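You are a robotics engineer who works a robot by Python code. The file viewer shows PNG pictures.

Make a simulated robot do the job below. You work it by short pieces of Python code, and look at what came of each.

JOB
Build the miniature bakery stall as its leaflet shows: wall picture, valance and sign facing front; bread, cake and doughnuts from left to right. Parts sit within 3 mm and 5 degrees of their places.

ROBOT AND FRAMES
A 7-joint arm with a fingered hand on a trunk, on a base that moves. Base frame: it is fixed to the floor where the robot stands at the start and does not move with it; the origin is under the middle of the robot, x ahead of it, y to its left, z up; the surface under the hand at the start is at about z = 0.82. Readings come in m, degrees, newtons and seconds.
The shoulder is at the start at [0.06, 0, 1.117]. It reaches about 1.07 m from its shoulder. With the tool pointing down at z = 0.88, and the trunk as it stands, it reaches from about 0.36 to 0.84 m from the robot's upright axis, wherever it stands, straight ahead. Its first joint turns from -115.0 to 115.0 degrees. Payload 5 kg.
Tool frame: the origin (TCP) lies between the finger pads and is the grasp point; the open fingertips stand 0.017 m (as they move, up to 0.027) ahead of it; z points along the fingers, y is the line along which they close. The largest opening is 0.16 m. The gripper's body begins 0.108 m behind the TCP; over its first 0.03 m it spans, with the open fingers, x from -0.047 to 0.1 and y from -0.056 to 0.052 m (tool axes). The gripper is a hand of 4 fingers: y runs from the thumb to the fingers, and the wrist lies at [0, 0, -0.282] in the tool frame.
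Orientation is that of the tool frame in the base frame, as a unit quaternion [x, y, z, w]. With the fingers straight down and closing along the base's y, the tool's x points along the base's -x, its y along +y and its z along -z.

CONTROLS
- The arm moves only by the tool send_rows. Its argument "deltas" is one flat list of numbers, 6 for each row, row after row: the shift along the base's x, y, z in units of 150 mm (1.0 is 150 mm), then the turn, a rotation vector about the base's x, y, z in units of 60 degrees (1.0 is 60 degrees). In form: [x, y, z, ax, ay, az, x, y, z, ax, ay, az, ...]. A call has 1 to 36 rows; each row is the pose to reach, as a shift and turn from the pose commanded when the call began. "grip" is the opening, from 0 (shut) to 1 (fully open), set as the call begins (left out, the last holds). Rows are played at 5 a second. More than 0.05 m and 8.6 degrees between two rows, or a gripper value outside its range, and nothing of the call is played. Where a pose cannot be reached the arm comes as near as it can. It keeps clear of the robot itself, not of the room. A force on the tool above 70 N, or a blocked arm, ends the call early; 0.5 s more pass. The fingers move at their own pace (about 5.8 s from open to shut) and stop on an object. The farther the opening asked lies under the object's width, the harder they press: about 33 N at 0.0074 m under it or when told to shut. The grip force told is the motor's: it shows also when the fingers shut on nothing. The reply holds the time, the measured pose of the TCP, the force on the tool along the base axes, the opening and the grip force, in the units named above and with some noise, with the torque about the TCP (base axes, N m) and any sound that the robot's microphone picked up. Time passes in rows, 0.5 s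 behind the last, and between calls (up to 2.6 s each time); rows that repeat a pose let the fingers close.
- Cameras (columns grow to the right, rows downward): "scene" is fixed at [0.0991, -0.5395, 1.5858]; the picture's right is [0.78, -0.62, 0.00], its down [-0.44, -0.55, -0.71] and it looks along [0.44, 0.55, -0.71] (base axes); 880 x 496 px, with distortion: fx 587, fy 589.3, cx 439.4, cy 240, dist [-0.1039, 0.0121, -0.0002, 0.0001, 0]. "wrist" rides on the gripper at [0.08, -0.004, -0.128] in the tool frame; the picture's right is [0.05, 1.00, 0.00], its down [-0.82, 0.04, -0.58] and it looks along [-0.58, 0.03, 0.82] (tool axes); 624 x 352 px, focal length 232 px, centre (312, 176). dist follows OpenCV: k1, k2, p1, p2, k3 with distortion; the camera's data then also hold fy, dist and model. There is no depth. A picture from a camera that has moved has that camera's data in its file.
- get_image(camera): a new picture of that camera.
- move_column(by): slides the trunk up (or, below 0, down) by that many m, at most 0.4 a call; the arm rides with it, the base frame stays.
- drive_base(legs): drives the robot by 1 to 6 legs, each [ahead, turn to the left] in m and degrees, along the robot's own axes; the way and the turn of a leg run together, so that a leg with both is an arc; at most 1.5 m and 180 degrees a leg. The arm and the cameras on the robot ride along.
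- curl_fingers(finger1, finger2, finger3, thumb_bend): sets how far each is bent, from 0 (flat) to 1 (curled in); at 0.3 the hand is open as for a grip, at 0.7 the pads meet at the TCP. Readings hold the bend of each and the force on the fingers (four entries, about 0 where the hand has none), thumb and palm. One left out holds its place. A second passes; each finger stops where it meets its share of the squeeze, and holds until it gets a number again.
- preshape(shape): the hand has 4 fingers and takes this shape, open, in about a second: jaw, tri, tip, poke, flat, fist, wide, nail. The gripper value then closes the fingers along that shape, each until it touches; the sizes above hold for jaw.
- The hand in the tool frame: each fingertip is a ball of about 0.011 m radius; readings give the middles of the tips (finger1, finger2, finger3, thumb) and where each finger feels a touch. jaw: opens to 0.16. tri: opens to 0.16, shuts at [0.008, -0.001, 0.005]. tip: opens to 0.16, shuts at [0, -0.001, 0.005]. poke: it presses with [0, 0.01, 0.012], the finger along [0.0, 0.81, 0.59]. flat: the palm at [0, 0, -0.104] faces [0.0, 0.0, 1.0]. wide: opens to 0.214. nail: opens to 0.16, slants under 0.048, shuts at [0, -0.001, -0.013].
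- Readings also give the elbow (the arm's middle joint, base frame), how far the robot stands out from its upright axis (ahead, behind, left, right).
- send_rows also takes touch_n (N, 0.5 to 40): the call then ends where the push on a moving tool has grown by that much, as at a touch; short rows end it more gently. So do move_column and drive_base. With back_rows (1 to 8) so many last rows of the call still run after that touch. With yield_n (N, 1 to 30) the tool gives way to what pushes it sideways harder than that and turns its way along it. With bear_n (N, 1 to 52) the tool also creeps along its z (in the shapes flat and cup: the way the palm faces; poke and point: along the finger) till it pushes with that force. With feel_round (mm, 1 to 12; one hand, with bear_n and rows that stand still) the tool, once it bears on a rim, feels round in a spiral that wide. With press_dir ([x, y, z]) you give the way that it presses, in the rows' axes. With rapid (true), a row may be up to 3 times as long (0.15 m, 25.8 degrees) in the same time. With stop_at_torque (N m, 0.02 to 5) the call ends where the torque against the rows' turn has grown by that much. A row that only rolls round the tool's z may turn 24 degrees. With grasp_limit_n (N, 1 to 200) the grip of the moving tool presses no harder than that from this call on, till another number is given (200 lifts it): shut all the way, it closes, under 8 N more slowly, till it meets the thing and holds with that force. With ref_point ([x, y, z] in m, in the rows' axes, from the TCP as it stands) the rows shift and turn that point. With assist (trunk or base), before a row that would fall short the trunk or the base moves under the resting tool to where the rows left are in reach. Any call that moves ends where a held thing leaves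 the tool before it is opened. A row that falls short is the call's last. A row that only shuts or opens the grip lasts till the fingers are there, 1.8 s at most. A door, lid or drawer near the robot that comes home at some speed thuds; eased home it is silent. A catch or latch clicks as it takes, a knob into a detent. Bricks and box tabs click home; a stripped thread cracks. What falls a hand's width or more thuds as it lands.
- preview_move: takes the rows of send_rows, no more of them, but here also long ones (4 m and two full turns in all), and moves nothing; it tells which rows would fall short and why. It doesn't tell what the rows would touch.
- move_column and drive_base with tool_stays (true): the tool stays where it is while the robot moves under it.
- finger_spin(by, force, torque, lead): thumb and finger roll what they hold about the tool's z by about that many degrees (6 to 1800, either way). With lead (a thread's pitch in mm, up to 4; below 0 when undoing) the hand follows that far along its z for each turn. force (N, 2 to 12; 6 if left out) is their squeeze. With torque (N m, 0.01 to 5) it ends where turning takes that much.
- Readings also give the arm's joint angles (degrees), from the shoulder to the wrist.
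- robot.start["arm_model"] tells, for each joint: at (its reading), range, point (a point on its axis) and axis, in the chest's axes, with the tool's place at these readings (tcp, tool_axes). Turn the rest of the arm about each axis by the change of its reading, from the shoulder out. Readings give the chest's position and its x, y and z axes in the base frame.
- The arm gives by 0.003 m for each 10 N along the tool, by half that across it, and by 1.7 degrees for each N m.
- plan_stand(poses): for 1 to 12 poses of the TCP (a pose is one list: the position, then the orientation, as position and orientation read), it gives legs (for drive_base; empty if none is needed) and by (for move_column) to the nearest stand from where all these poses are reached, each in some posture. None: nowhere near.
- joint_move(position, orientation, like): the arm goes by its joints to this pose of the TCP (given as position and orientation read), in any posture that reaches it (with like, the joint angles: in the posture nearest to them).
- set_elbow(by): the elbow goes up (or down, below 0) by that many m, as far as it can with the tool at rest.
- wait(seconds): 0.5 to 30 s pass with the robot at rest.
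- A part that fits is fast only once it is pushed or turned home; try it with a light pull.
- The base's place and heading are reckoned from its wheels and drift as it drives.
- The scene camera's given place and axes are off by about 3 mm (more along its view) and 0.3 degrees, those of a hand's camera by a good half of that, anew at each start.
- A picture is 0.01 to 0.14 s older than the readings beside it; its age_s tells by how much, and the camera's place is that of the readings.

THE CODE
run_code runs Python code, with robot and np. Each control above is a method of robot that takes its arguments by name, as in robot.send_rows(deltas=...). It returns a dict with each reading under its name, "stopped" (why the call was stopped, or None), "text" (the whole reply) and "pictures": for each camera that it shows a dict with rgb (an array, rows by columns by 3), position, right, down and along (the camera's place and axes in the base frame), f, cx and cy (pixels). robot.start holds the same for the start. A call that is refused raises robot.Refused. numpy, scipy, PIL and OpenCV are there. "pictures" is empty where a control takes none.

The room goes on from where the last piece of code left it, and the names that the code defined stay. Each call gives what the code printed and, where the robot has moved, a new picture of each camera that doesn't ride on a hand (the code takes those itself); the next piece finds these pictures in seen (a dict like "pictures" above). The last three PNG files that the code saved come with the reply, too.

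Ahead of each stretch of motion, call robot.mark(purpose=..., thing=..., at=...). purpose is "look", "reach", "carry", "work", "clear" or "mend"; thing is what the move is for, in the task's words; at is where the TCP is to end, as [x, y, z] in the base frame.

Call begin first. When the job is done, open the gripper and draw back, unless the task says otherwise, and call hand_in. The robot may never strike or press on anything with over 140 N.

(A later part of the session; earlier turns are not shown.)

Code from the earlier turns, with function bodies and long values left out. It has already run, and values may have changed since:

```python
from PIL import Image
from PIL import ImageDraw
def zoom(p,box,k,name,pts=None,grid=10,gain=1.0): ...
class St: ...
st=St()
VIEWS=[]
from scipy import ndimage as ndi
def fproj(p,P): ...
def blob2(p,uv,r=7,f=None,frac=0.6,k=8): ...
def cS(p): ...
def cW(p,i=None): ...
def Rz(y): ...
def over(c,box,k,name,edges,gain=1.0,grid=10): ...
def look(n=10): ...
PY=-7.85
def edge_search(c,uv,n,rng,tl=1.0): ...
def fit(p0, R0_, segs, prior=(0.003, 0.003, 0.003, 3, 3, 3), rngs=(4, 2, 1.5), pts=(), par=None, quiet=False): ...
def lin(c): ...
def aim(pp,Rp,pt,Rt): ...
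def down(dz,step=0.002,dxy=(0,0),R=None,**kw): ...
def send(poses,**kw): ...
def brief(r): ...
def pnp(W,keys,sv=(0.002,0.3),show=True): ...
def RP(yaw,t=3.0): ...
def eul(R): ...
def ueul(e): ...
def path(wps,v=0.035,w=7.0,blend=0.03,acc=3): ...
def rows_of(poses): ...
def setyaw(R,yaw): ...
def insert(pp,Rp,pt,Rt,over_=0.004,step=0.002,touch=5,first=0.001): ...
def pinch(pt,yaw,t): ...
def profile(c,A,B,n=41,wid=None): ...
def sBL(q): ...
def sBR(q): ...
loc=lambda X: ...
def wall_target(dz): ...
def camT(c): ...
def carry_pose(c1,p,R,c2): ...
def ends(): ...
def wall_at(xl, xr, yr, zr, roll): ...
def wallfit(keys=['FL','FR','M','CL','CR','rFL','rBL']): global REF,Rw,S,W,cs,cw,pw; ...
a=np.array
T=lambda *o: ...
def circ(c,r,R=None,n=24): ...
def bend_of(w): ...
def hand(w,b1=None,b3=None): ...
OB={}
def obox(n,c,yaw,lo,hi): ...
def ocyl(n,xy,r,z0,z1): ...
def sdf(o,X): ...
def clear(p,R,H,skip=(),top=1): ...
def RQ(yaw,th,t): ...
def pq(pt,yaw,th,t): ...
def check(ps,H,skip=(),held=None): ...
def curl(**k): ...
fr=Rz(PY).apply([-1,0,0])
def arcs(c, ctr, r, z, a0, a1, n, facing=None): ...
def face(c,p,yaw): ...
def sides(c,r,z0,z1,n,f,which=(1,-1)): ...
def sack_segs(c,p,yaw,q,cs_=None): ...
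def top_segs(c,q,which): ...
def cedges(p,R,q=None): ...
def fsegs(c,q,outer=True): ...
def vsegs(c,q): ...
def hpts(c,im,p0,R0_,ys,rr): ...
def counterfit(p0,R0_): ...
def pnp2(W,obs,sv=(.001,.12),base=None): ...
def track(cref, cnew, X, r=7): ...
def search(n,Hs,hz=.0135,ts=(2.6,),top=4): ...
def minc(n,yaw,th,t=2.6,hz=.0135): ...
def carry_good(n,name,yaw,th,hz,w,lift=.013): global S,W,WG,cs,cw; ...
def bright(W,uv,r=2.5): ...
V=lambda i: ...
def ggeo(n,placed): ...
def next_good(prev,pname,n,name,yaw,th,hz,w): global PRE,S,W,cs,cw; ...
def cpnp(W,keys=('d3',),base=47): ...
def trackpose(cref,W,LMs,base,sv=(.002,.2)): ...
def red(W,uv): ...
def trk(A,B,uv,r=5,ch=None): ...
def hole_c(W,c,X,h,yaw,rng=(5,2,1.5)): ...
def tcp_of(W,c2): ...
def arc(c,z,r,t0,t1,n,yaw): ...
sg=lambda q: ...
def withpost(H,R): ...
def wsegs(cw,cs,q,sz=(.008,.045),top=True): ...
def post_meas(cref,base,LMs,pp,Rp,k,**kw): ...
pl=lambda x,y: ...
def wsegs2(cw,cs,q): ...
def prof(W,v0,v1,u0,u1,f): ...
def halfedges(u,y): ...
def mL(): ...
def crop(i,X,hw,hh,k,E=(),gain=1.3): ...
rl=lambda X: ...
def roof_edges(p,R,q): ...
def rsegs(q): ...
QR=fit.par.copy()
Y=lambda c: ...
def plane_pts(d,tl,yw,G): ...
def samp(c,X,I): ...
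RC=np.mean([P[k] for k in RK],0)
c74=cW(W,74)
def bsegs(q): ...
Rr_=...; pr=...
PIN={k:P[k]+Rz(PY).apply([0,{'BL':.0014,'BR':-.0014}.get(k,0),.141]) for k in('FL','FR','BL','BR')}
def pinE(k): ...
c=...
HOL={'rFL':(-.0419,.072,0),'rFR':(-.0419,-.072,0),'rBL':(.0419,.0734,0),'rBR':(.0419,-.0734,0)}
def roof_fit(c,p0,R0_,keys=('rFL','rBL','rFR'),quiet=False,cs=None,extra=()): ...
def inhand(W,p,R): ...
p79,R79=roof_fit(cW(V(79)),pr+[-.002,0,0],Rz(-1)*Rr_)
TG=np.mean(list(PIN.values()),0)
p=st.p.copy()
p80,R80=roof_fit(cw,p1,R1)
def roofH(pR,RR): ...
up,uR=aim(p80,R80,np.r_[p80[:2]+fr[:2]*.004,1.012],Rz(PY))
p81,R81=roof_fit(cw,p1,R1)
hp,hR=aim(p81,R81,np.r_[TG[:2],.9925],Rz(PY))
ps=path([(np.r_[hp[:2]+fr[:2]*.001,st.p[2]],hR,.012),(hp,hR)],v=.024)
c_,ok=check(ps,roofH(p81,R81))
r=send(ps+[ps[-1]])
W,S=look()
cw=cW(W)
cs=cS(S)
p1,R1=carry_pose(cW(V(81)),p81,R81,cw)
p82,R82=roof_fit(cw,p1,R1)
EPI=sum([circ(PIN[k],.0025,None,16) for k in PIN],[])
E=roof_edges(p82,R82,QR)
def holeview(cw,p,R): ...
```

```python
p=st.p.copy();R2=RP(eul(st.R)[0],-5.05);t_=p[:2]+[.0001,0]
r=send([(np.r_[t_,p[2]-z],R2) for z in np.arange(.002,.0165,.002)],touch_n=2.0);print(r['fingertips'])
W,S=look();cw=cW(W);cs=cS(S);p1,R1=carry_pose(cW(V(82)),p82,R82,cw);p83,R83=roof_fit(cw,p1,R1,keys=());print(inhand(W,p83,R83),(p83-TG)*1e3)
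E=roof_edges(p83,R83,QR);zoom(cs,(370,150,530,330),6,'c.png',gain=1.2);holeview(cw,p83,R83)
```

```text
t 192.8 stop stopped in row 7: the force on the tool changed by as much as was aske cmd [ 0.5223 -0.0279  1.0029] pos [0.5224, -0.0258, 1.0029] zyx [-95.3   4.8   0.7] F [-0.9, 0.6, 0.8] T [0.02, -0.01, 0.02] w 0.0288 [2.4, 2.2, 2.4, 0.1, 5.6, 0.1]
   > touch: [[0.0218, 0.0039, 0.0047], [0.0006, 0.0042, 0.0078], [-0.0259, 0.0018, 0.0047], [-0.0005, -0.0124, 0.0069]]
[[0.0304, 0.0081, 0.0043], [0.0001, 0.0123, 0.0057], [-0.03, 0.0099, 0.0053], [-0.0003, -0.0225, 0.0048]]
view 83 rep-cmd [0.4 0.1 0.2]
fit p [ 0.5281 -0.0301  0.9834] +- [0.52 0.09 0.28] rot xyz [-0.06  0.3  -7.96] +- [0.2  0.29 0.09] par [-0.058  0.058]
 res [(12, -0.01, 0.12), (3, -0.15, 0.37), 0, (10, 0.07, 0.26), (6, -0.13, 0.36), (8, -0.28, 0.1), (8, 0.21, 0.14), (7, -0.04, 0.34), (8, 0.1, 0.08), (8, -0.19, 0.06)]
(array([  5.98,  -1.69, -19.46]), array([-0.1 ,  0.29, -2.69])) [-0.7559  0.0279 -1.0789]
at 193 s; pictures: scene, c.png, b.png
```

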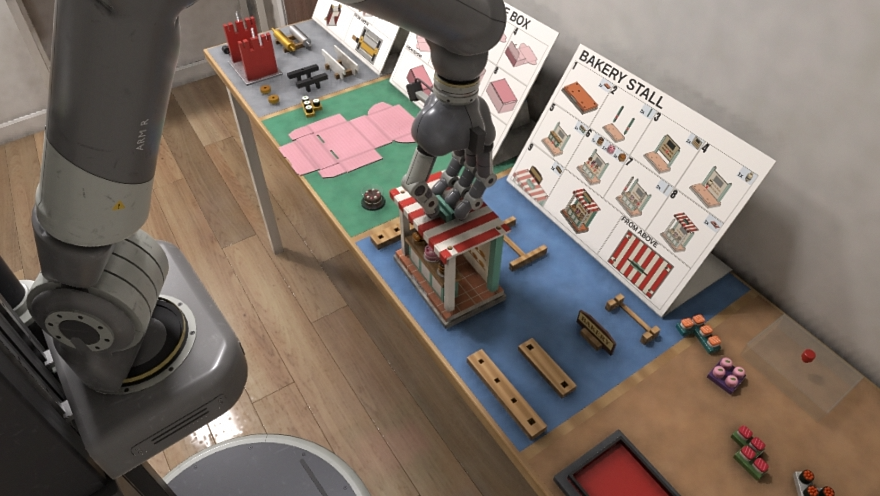

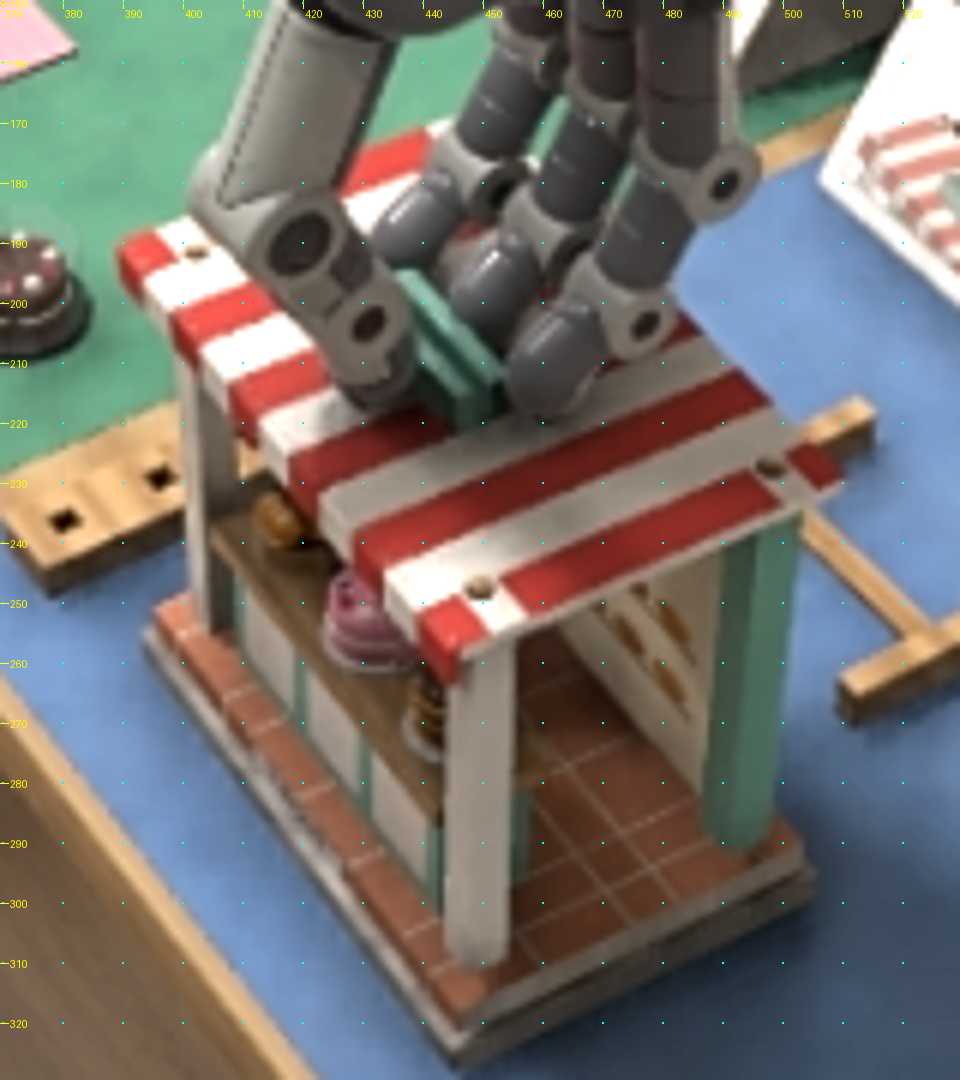

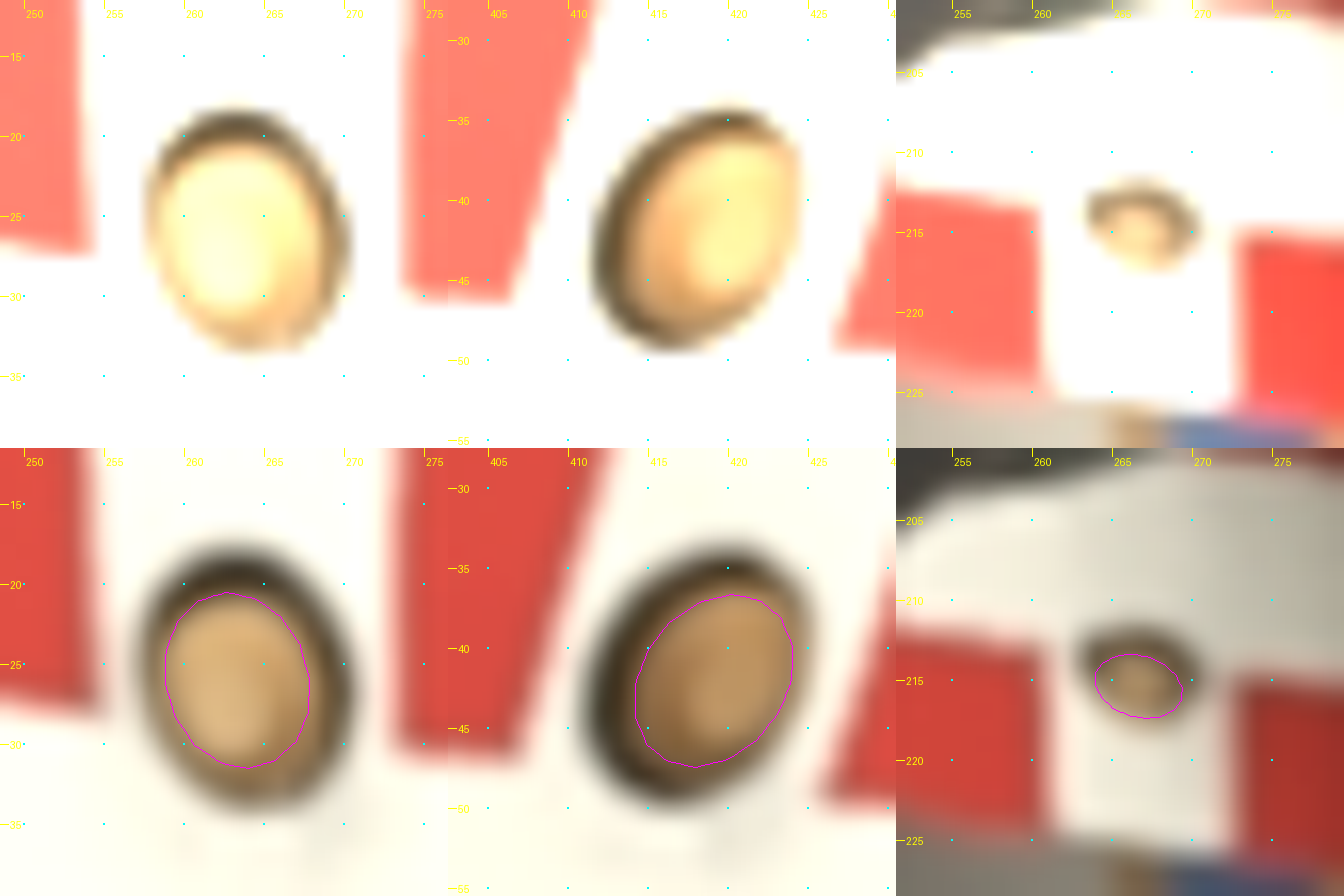

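```python
zoom(V(82),(500,100,610,185),10,'a.png',gain=1.1)
Image.fromarray(np.hstack([zoom(V(82),(430,40,510,145),7,None,gain=1.1),zoom(VIEWS[81][1],(490,205,560,280),10,None,gain=1.3).resize((686,735))])).save('b.png')
ims=[]
for i in(30,31,34,38,39,40,45,53,26):
    ims.append(crop(i,RC+[0,-.05,0],60,30,4,[],gain=1.5))
Image.fromarray(np.vstack([np.hstack(ims[j:j+3]) for j in(0,3,6)])).save('c.png')
```

```text
at 193 s; pictures: a.png, b.png, c.png
```

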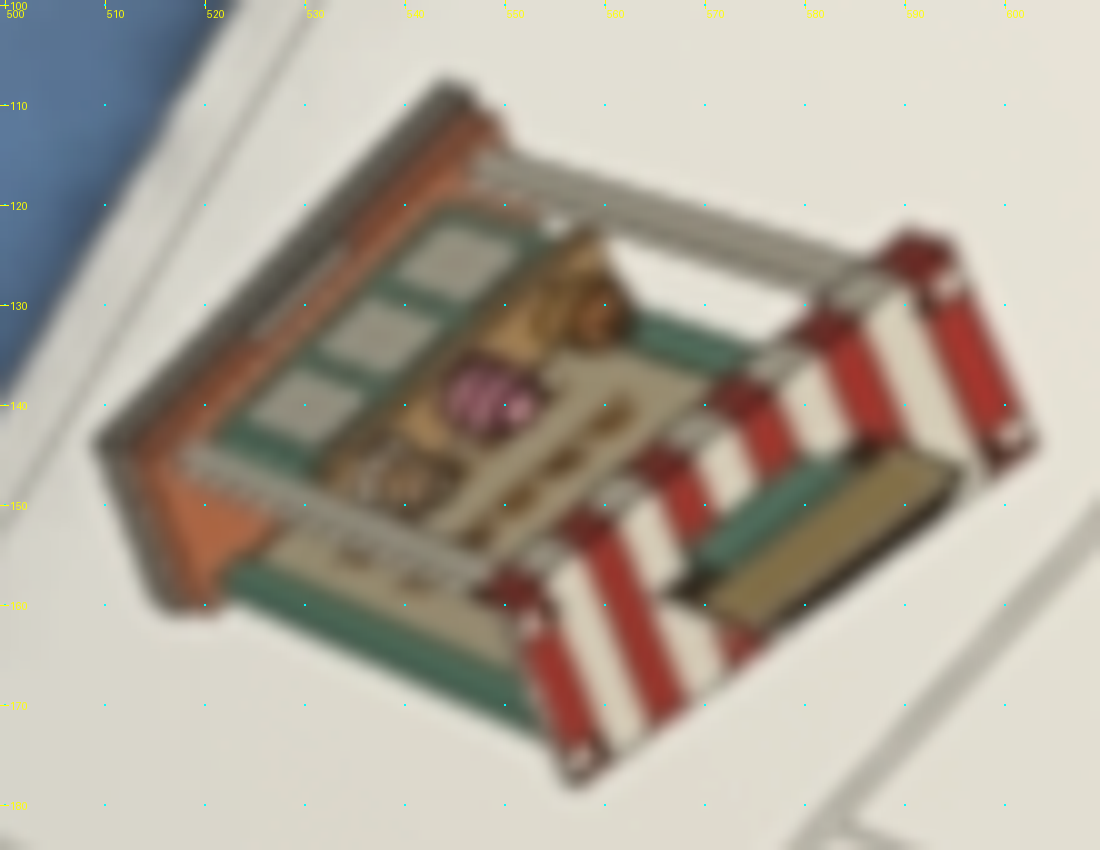

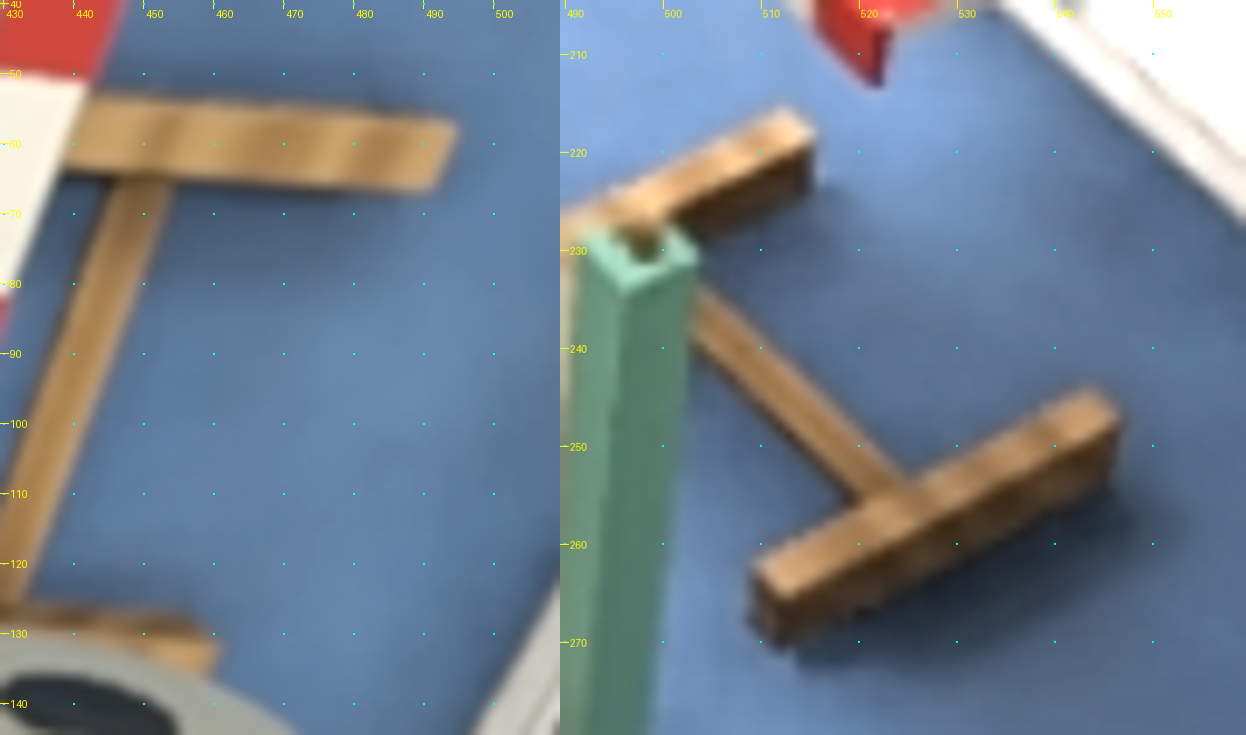

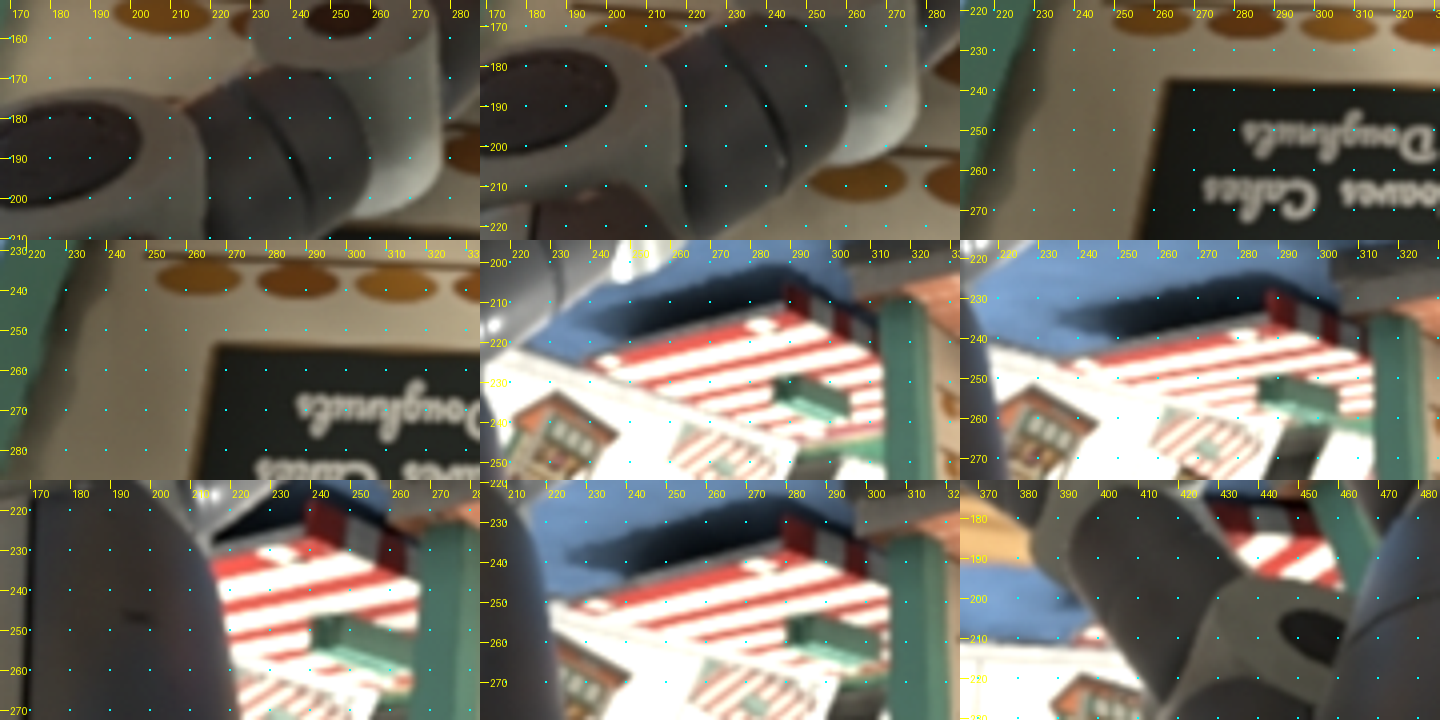

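```python
p=st.p.copy()
robot.mark(purpose='work',thing='roof',at=list(p-[0,0,.004]))
r=send([(p-[0,0,z],st.R) for z in np.arange(.0015,.0076,.0015)],touch_n=5.0);print(r['fingertips'])
W,S=look();cw=cW(W);cs=cS(S);p1,R1=carry_pose(cW(V(83)),p83,R83,cw);p84,R84=roof_fit(cw,p1,R1,keys=());print(inhand(W,p84,R84),(p84-TG)*1e3)
zoom(cs,(370,150,530,330),6,'c.png',gain=1.2);holeview(cw,p84,R84)
for uv in((402,191),(449,247),(498,227),(445,258)):print(trk(VIEWS[83][1],S,a(uv),5))
```

```text
t 194.1 stop stopped in row 4: the force on the tool changed by as much as was aske cmd [ 0.5223 -0.0279  1.0028] pos [0.5229, -0.0257, 1.0029] zyx [-95.2   4.8   0.6] F [-0.9, -0.2, 1.7] T [-0.05, -0.01, 0.0] w 0.0294 [1.7, 2.4, 2.6, 0.0, 4.6, 0.0]
   > touch: [[0.0223, 0.0044, 0.0062], [0.0001, 0.005, 0.0091], [-0.0263, 0.0022, 0.0057], [-0.001, -0.0131, 0.0059]]
[[0.0299, 0.0072, 0.0052], [0.0001, 0.0123, 0.0057], [-0.0305, 0.0088, 0.0064], [0.0001, -0.0241, 0.0059]]
view 84 rep-cmd [0.6 0.3 0.2]
fit p [ 0.5269 -0.03    0.9834] +- [0.8  0.13 0.26] rot xyz [-0.11  0.36 -8.27] +- [0.18 0.28 0.08] par [-0.0573  0.0573]
 res [(11, -0.01, 0.1), (2, -0.03, 0.02), (9, -0.03, 0.24), (10, 0.09, 0.21), (6, -0.05, 0.32), (8, -0.29, 0.09), (8, 0.18, 0.12), (7, -0.15, 0.47), (8, 0.09, 0.07), (8, -0.14, 0.07)]
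(array([  4.72,  -1.7 , -19.45]), array([-0.16,  0.34, -3.  ])) [-2.0166  0.1329 -1.1165]
(array([-0.01, -0.2 ]), 0.11)
(array([-0.34, -0.07]), 0.15)
(array([-0.18,  0.15]), 0.19)
(array([-0.33, -0.01]), 0.2)
at 194 s; pictures: scene, c.png, b.png
```

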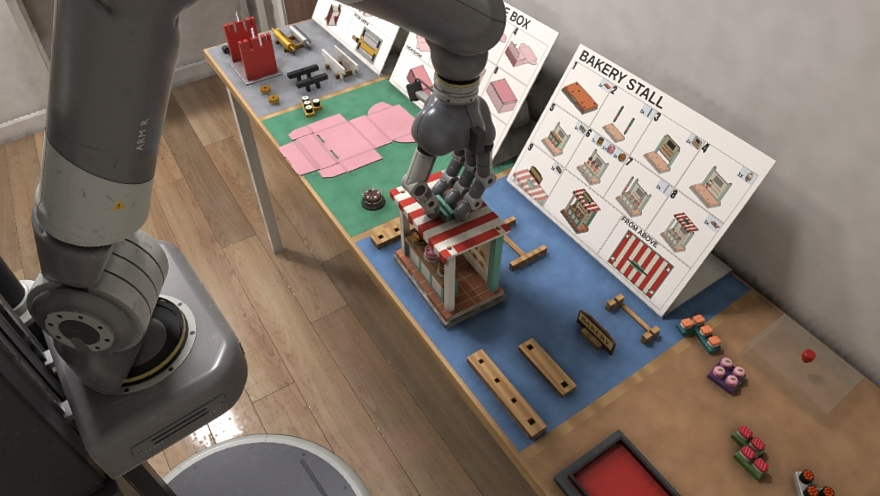

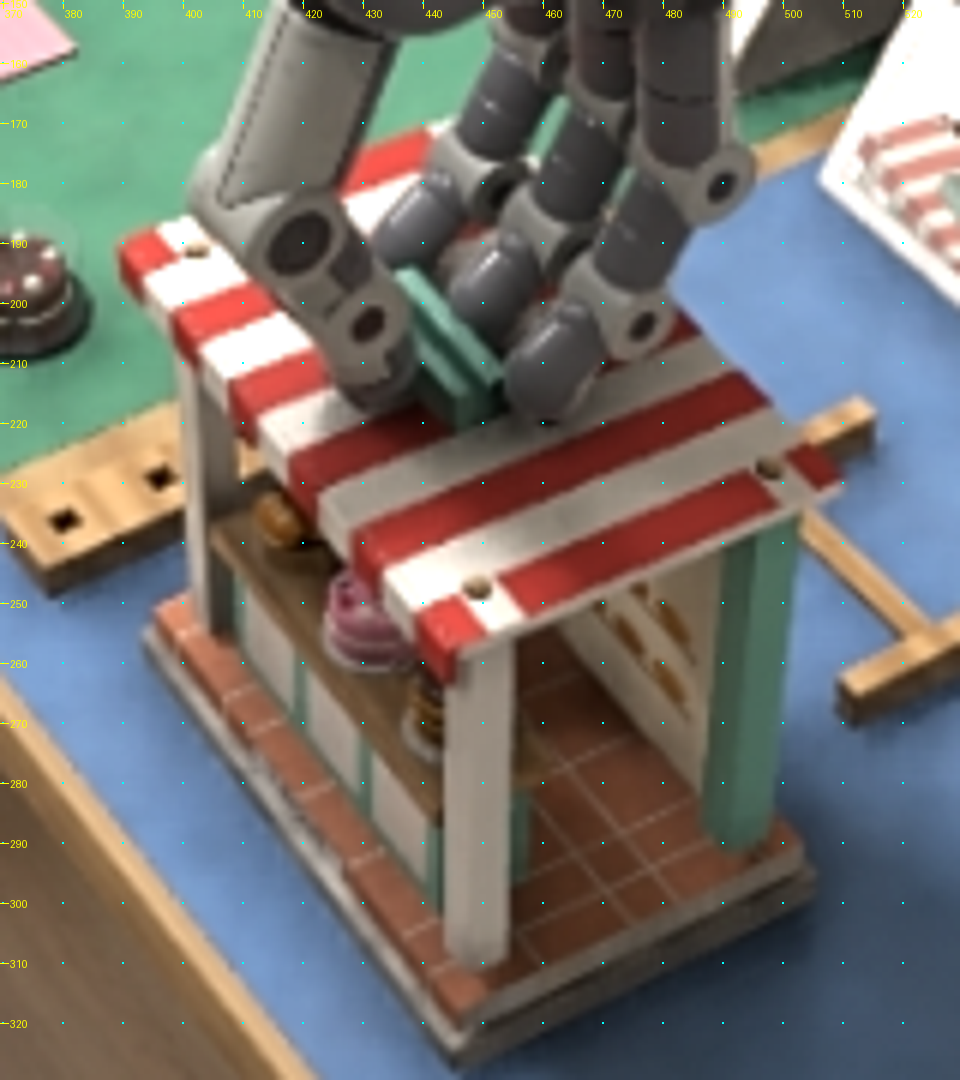

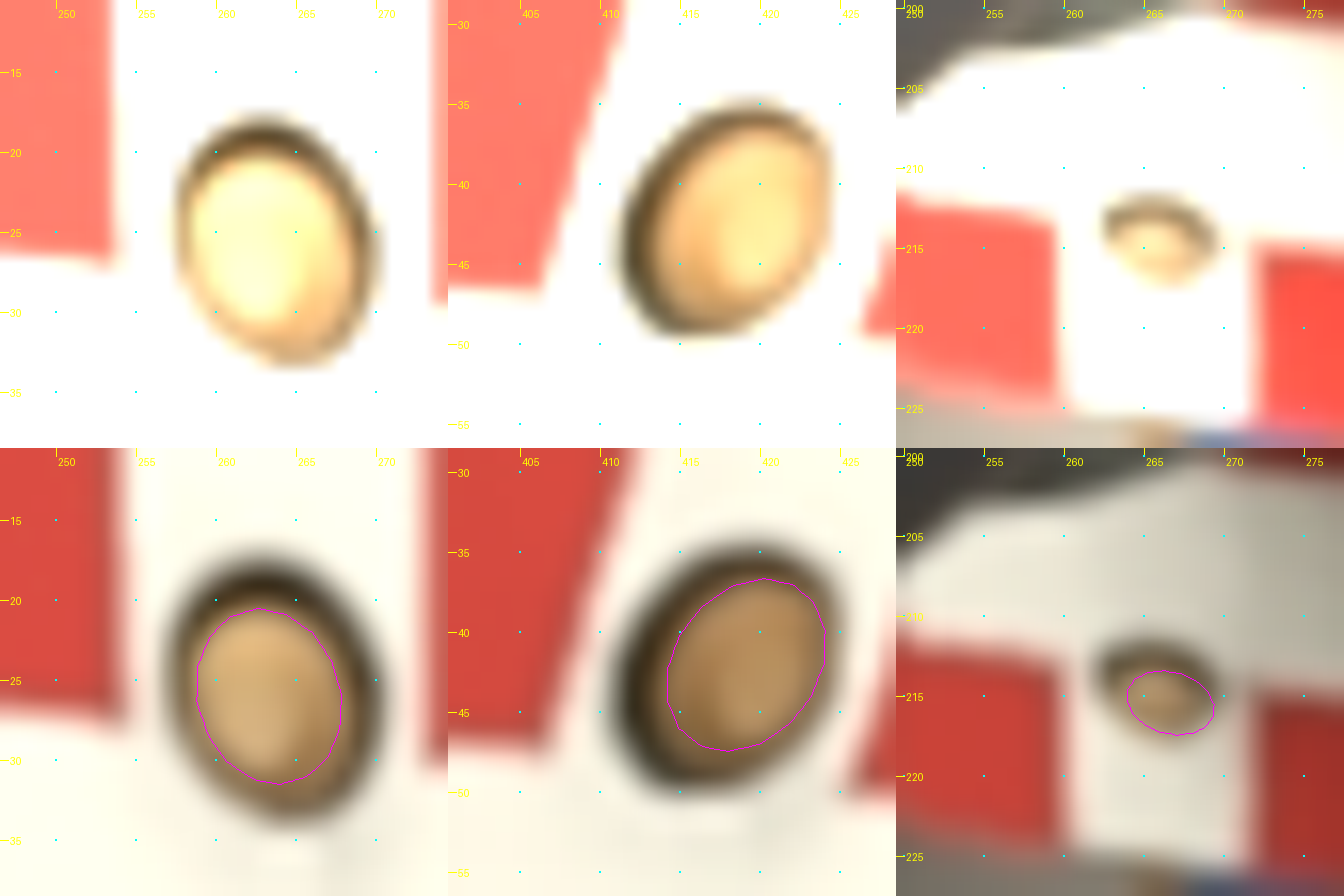

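```python
def rect(c,y0,y1,s0,s1,res=.00025,gain=1):
    G=np.stack(np.meshgrid(np.arange(y0,y1,res),np.arange(s0,s1,res)),-1);sh=G.shape[:2];G=G.reshape(-1,2)
    uv=fproj(c,plane_pts(.1008,30,-5.28,G));return np.clip(gain*np.stack([ndi.map_coordinates(c['f32'][...,k],[uv[:,1],uv[:,0]],order=3) for k in range(3)],-1).reshape(*sh,3)[::-1,::-1],0,255).astype(np.uint8)
X=plane_pts(.1008,30,-5.28,a([[.09,.03]]))[0];L=[]
for i in range(len(VIEWS)):
    c=cW(V(i));uv=fproj(c,X)[0];d=np.dot(X-c['position'],c['along'])
    if 0<uv[0]<624 and 0<uv[1]<352 and d>0:L.append((round(d,3),i,np.round(uv)))
print(sorted(L)[:25])
cc=[cS(S)]+[cW(V(i)) for i in(4,5,11,14,15,67,69,3)]
ims=[rect(c,.03,.16,0,.08) for c in cc]
Image.fromarray(np.vstack([np.hstack(ims[j:j+3]) for j in(0,3,6)])).save('a.png')
ims=[rect(cW(V(i)),-.075,.02,.005,.1,.00015) for i in(81,82,83,74)]
Image.fromarray(np.vstack([np.hstack(ims[j:j+2]) for j in(0,2)])).save('b.png')
```

```text
[(np.float64(0.115), 75, array([580.,   5.])), (np.float64(0.115), 76, array([580.,   5.])), (np.float64(0.115), 77, array([579.,   5.])), (np.float64(0.115), 78, array([579.,   5.])), (np.float64(0.115), 79, array([579.,   5.])), (np.float64(0.121), 74, array([566.,   4.])), (np.float64(0.138), 80, array([534.,   6.])), (np.float64(0.184), 73, array([474.,   7.])), (np.float64(0.215), 83, array([617.,  19.])), (np.float64(0.215), 84, array([618.,  19.])), (np.float64(0.224), 82, array([605.,  19.])), (np.float64(0.244), 81, array([455.,   9.])), (np.float64(0.297), 15, array([356., 245.])), (np.float64(0.33), 32, array([529., 300.])), (np.float64(0.33), 33, array([529., 300.])), (np.float64(0.349), 4, array([271., 244.])), (np.float64(0.353), 10, array([324., 247.])), (np.float64(0.357), 8, array([324., 244.])), (np.float64(0.357),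 14, array([345., 204.])), (np.float64(0.358), 38, array([370., 306.])), (np.float64(0.358), 43, array([173., 201.])), (np.float64(0.358), 44, array([173., 201.])), (np.float64(0.36), 7, array([324., 242.])), (np.float64(0.362), 9, array([324., 241.])), (np.float64(0.364), 42, array([176., 194.]))]
at 194 s; pictures: a.png, b.png
```

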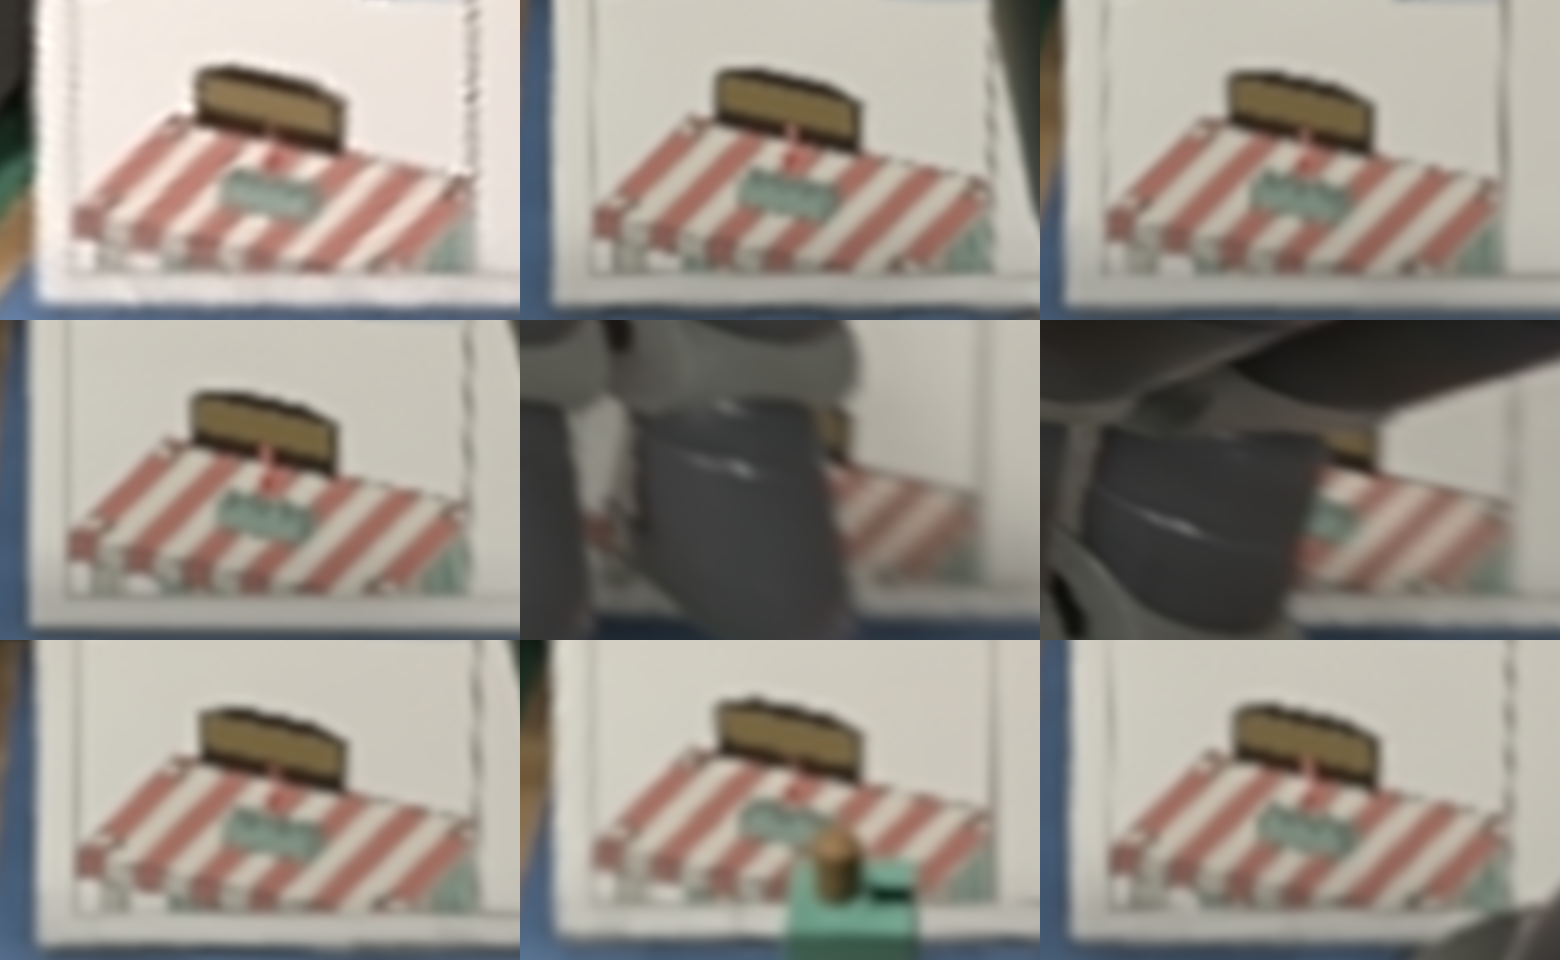

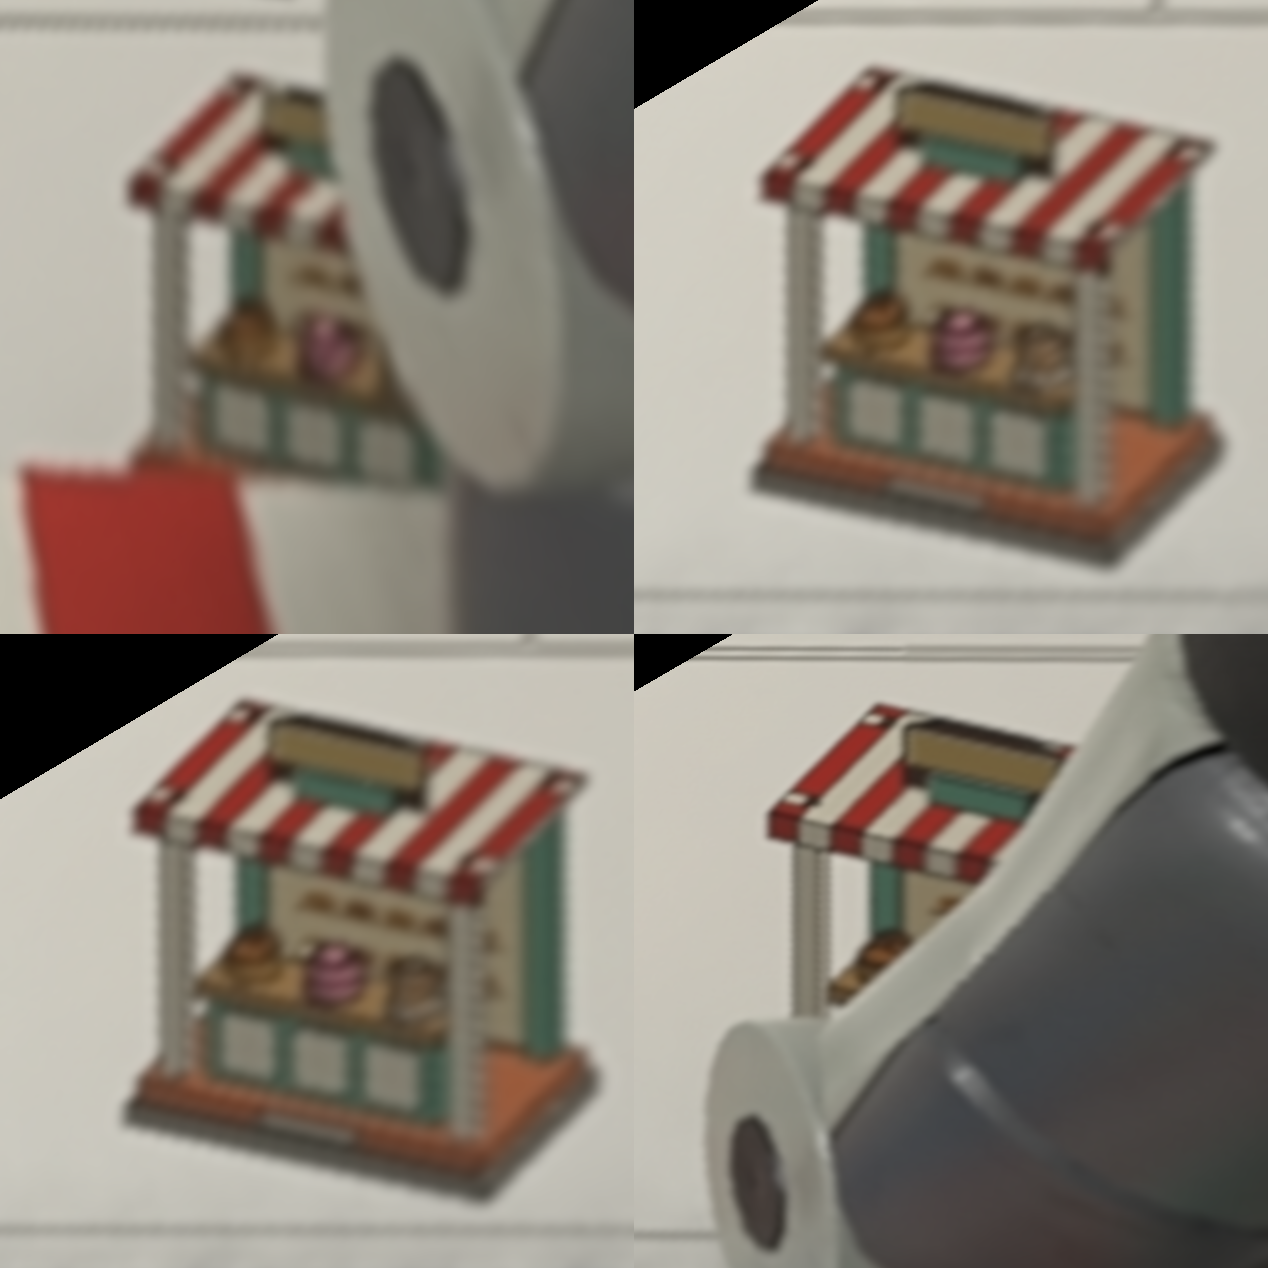

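```python
c80=cW(V(80))
ims=[rect(c,.03,.095,0,.05,.0001,1.2) for c in(cW(V(74),74),cW(V(78)),c80,cW(V(73),73))]
Image.fromarray(np.vstack([np.hstack(ims[j:j+2]) for j in(0,2)])).save('a.png')
ims=[rect(c,-.04,.01,.045,.095,.00008,1.2) for c in(cW(V(74),74),cW(V(75)),cW(V(78)),c80)]
Image.fromarray(np.vstack([np.hstack(ims[j:j+2]) for j in(0,2)])).save('b.png')
im=Image.fromarray(rect(cW(V(82)),-.075,.01,.008,.093,.00007,1.2));d=ImageDraw.Draw(im)
for x in range(0,1215,50):
    d.text((x+2,2),str(x),fill='blue');d.text((2,x+2),str(x),fill='blue')
    for y in range(0,1215,50):d.rectangle([x-1,y-1,x+1,y+1],fill='cyan')
im.save('c.png')
```

```text
at 194 s; pictures: a.png, b.png, c.png
```

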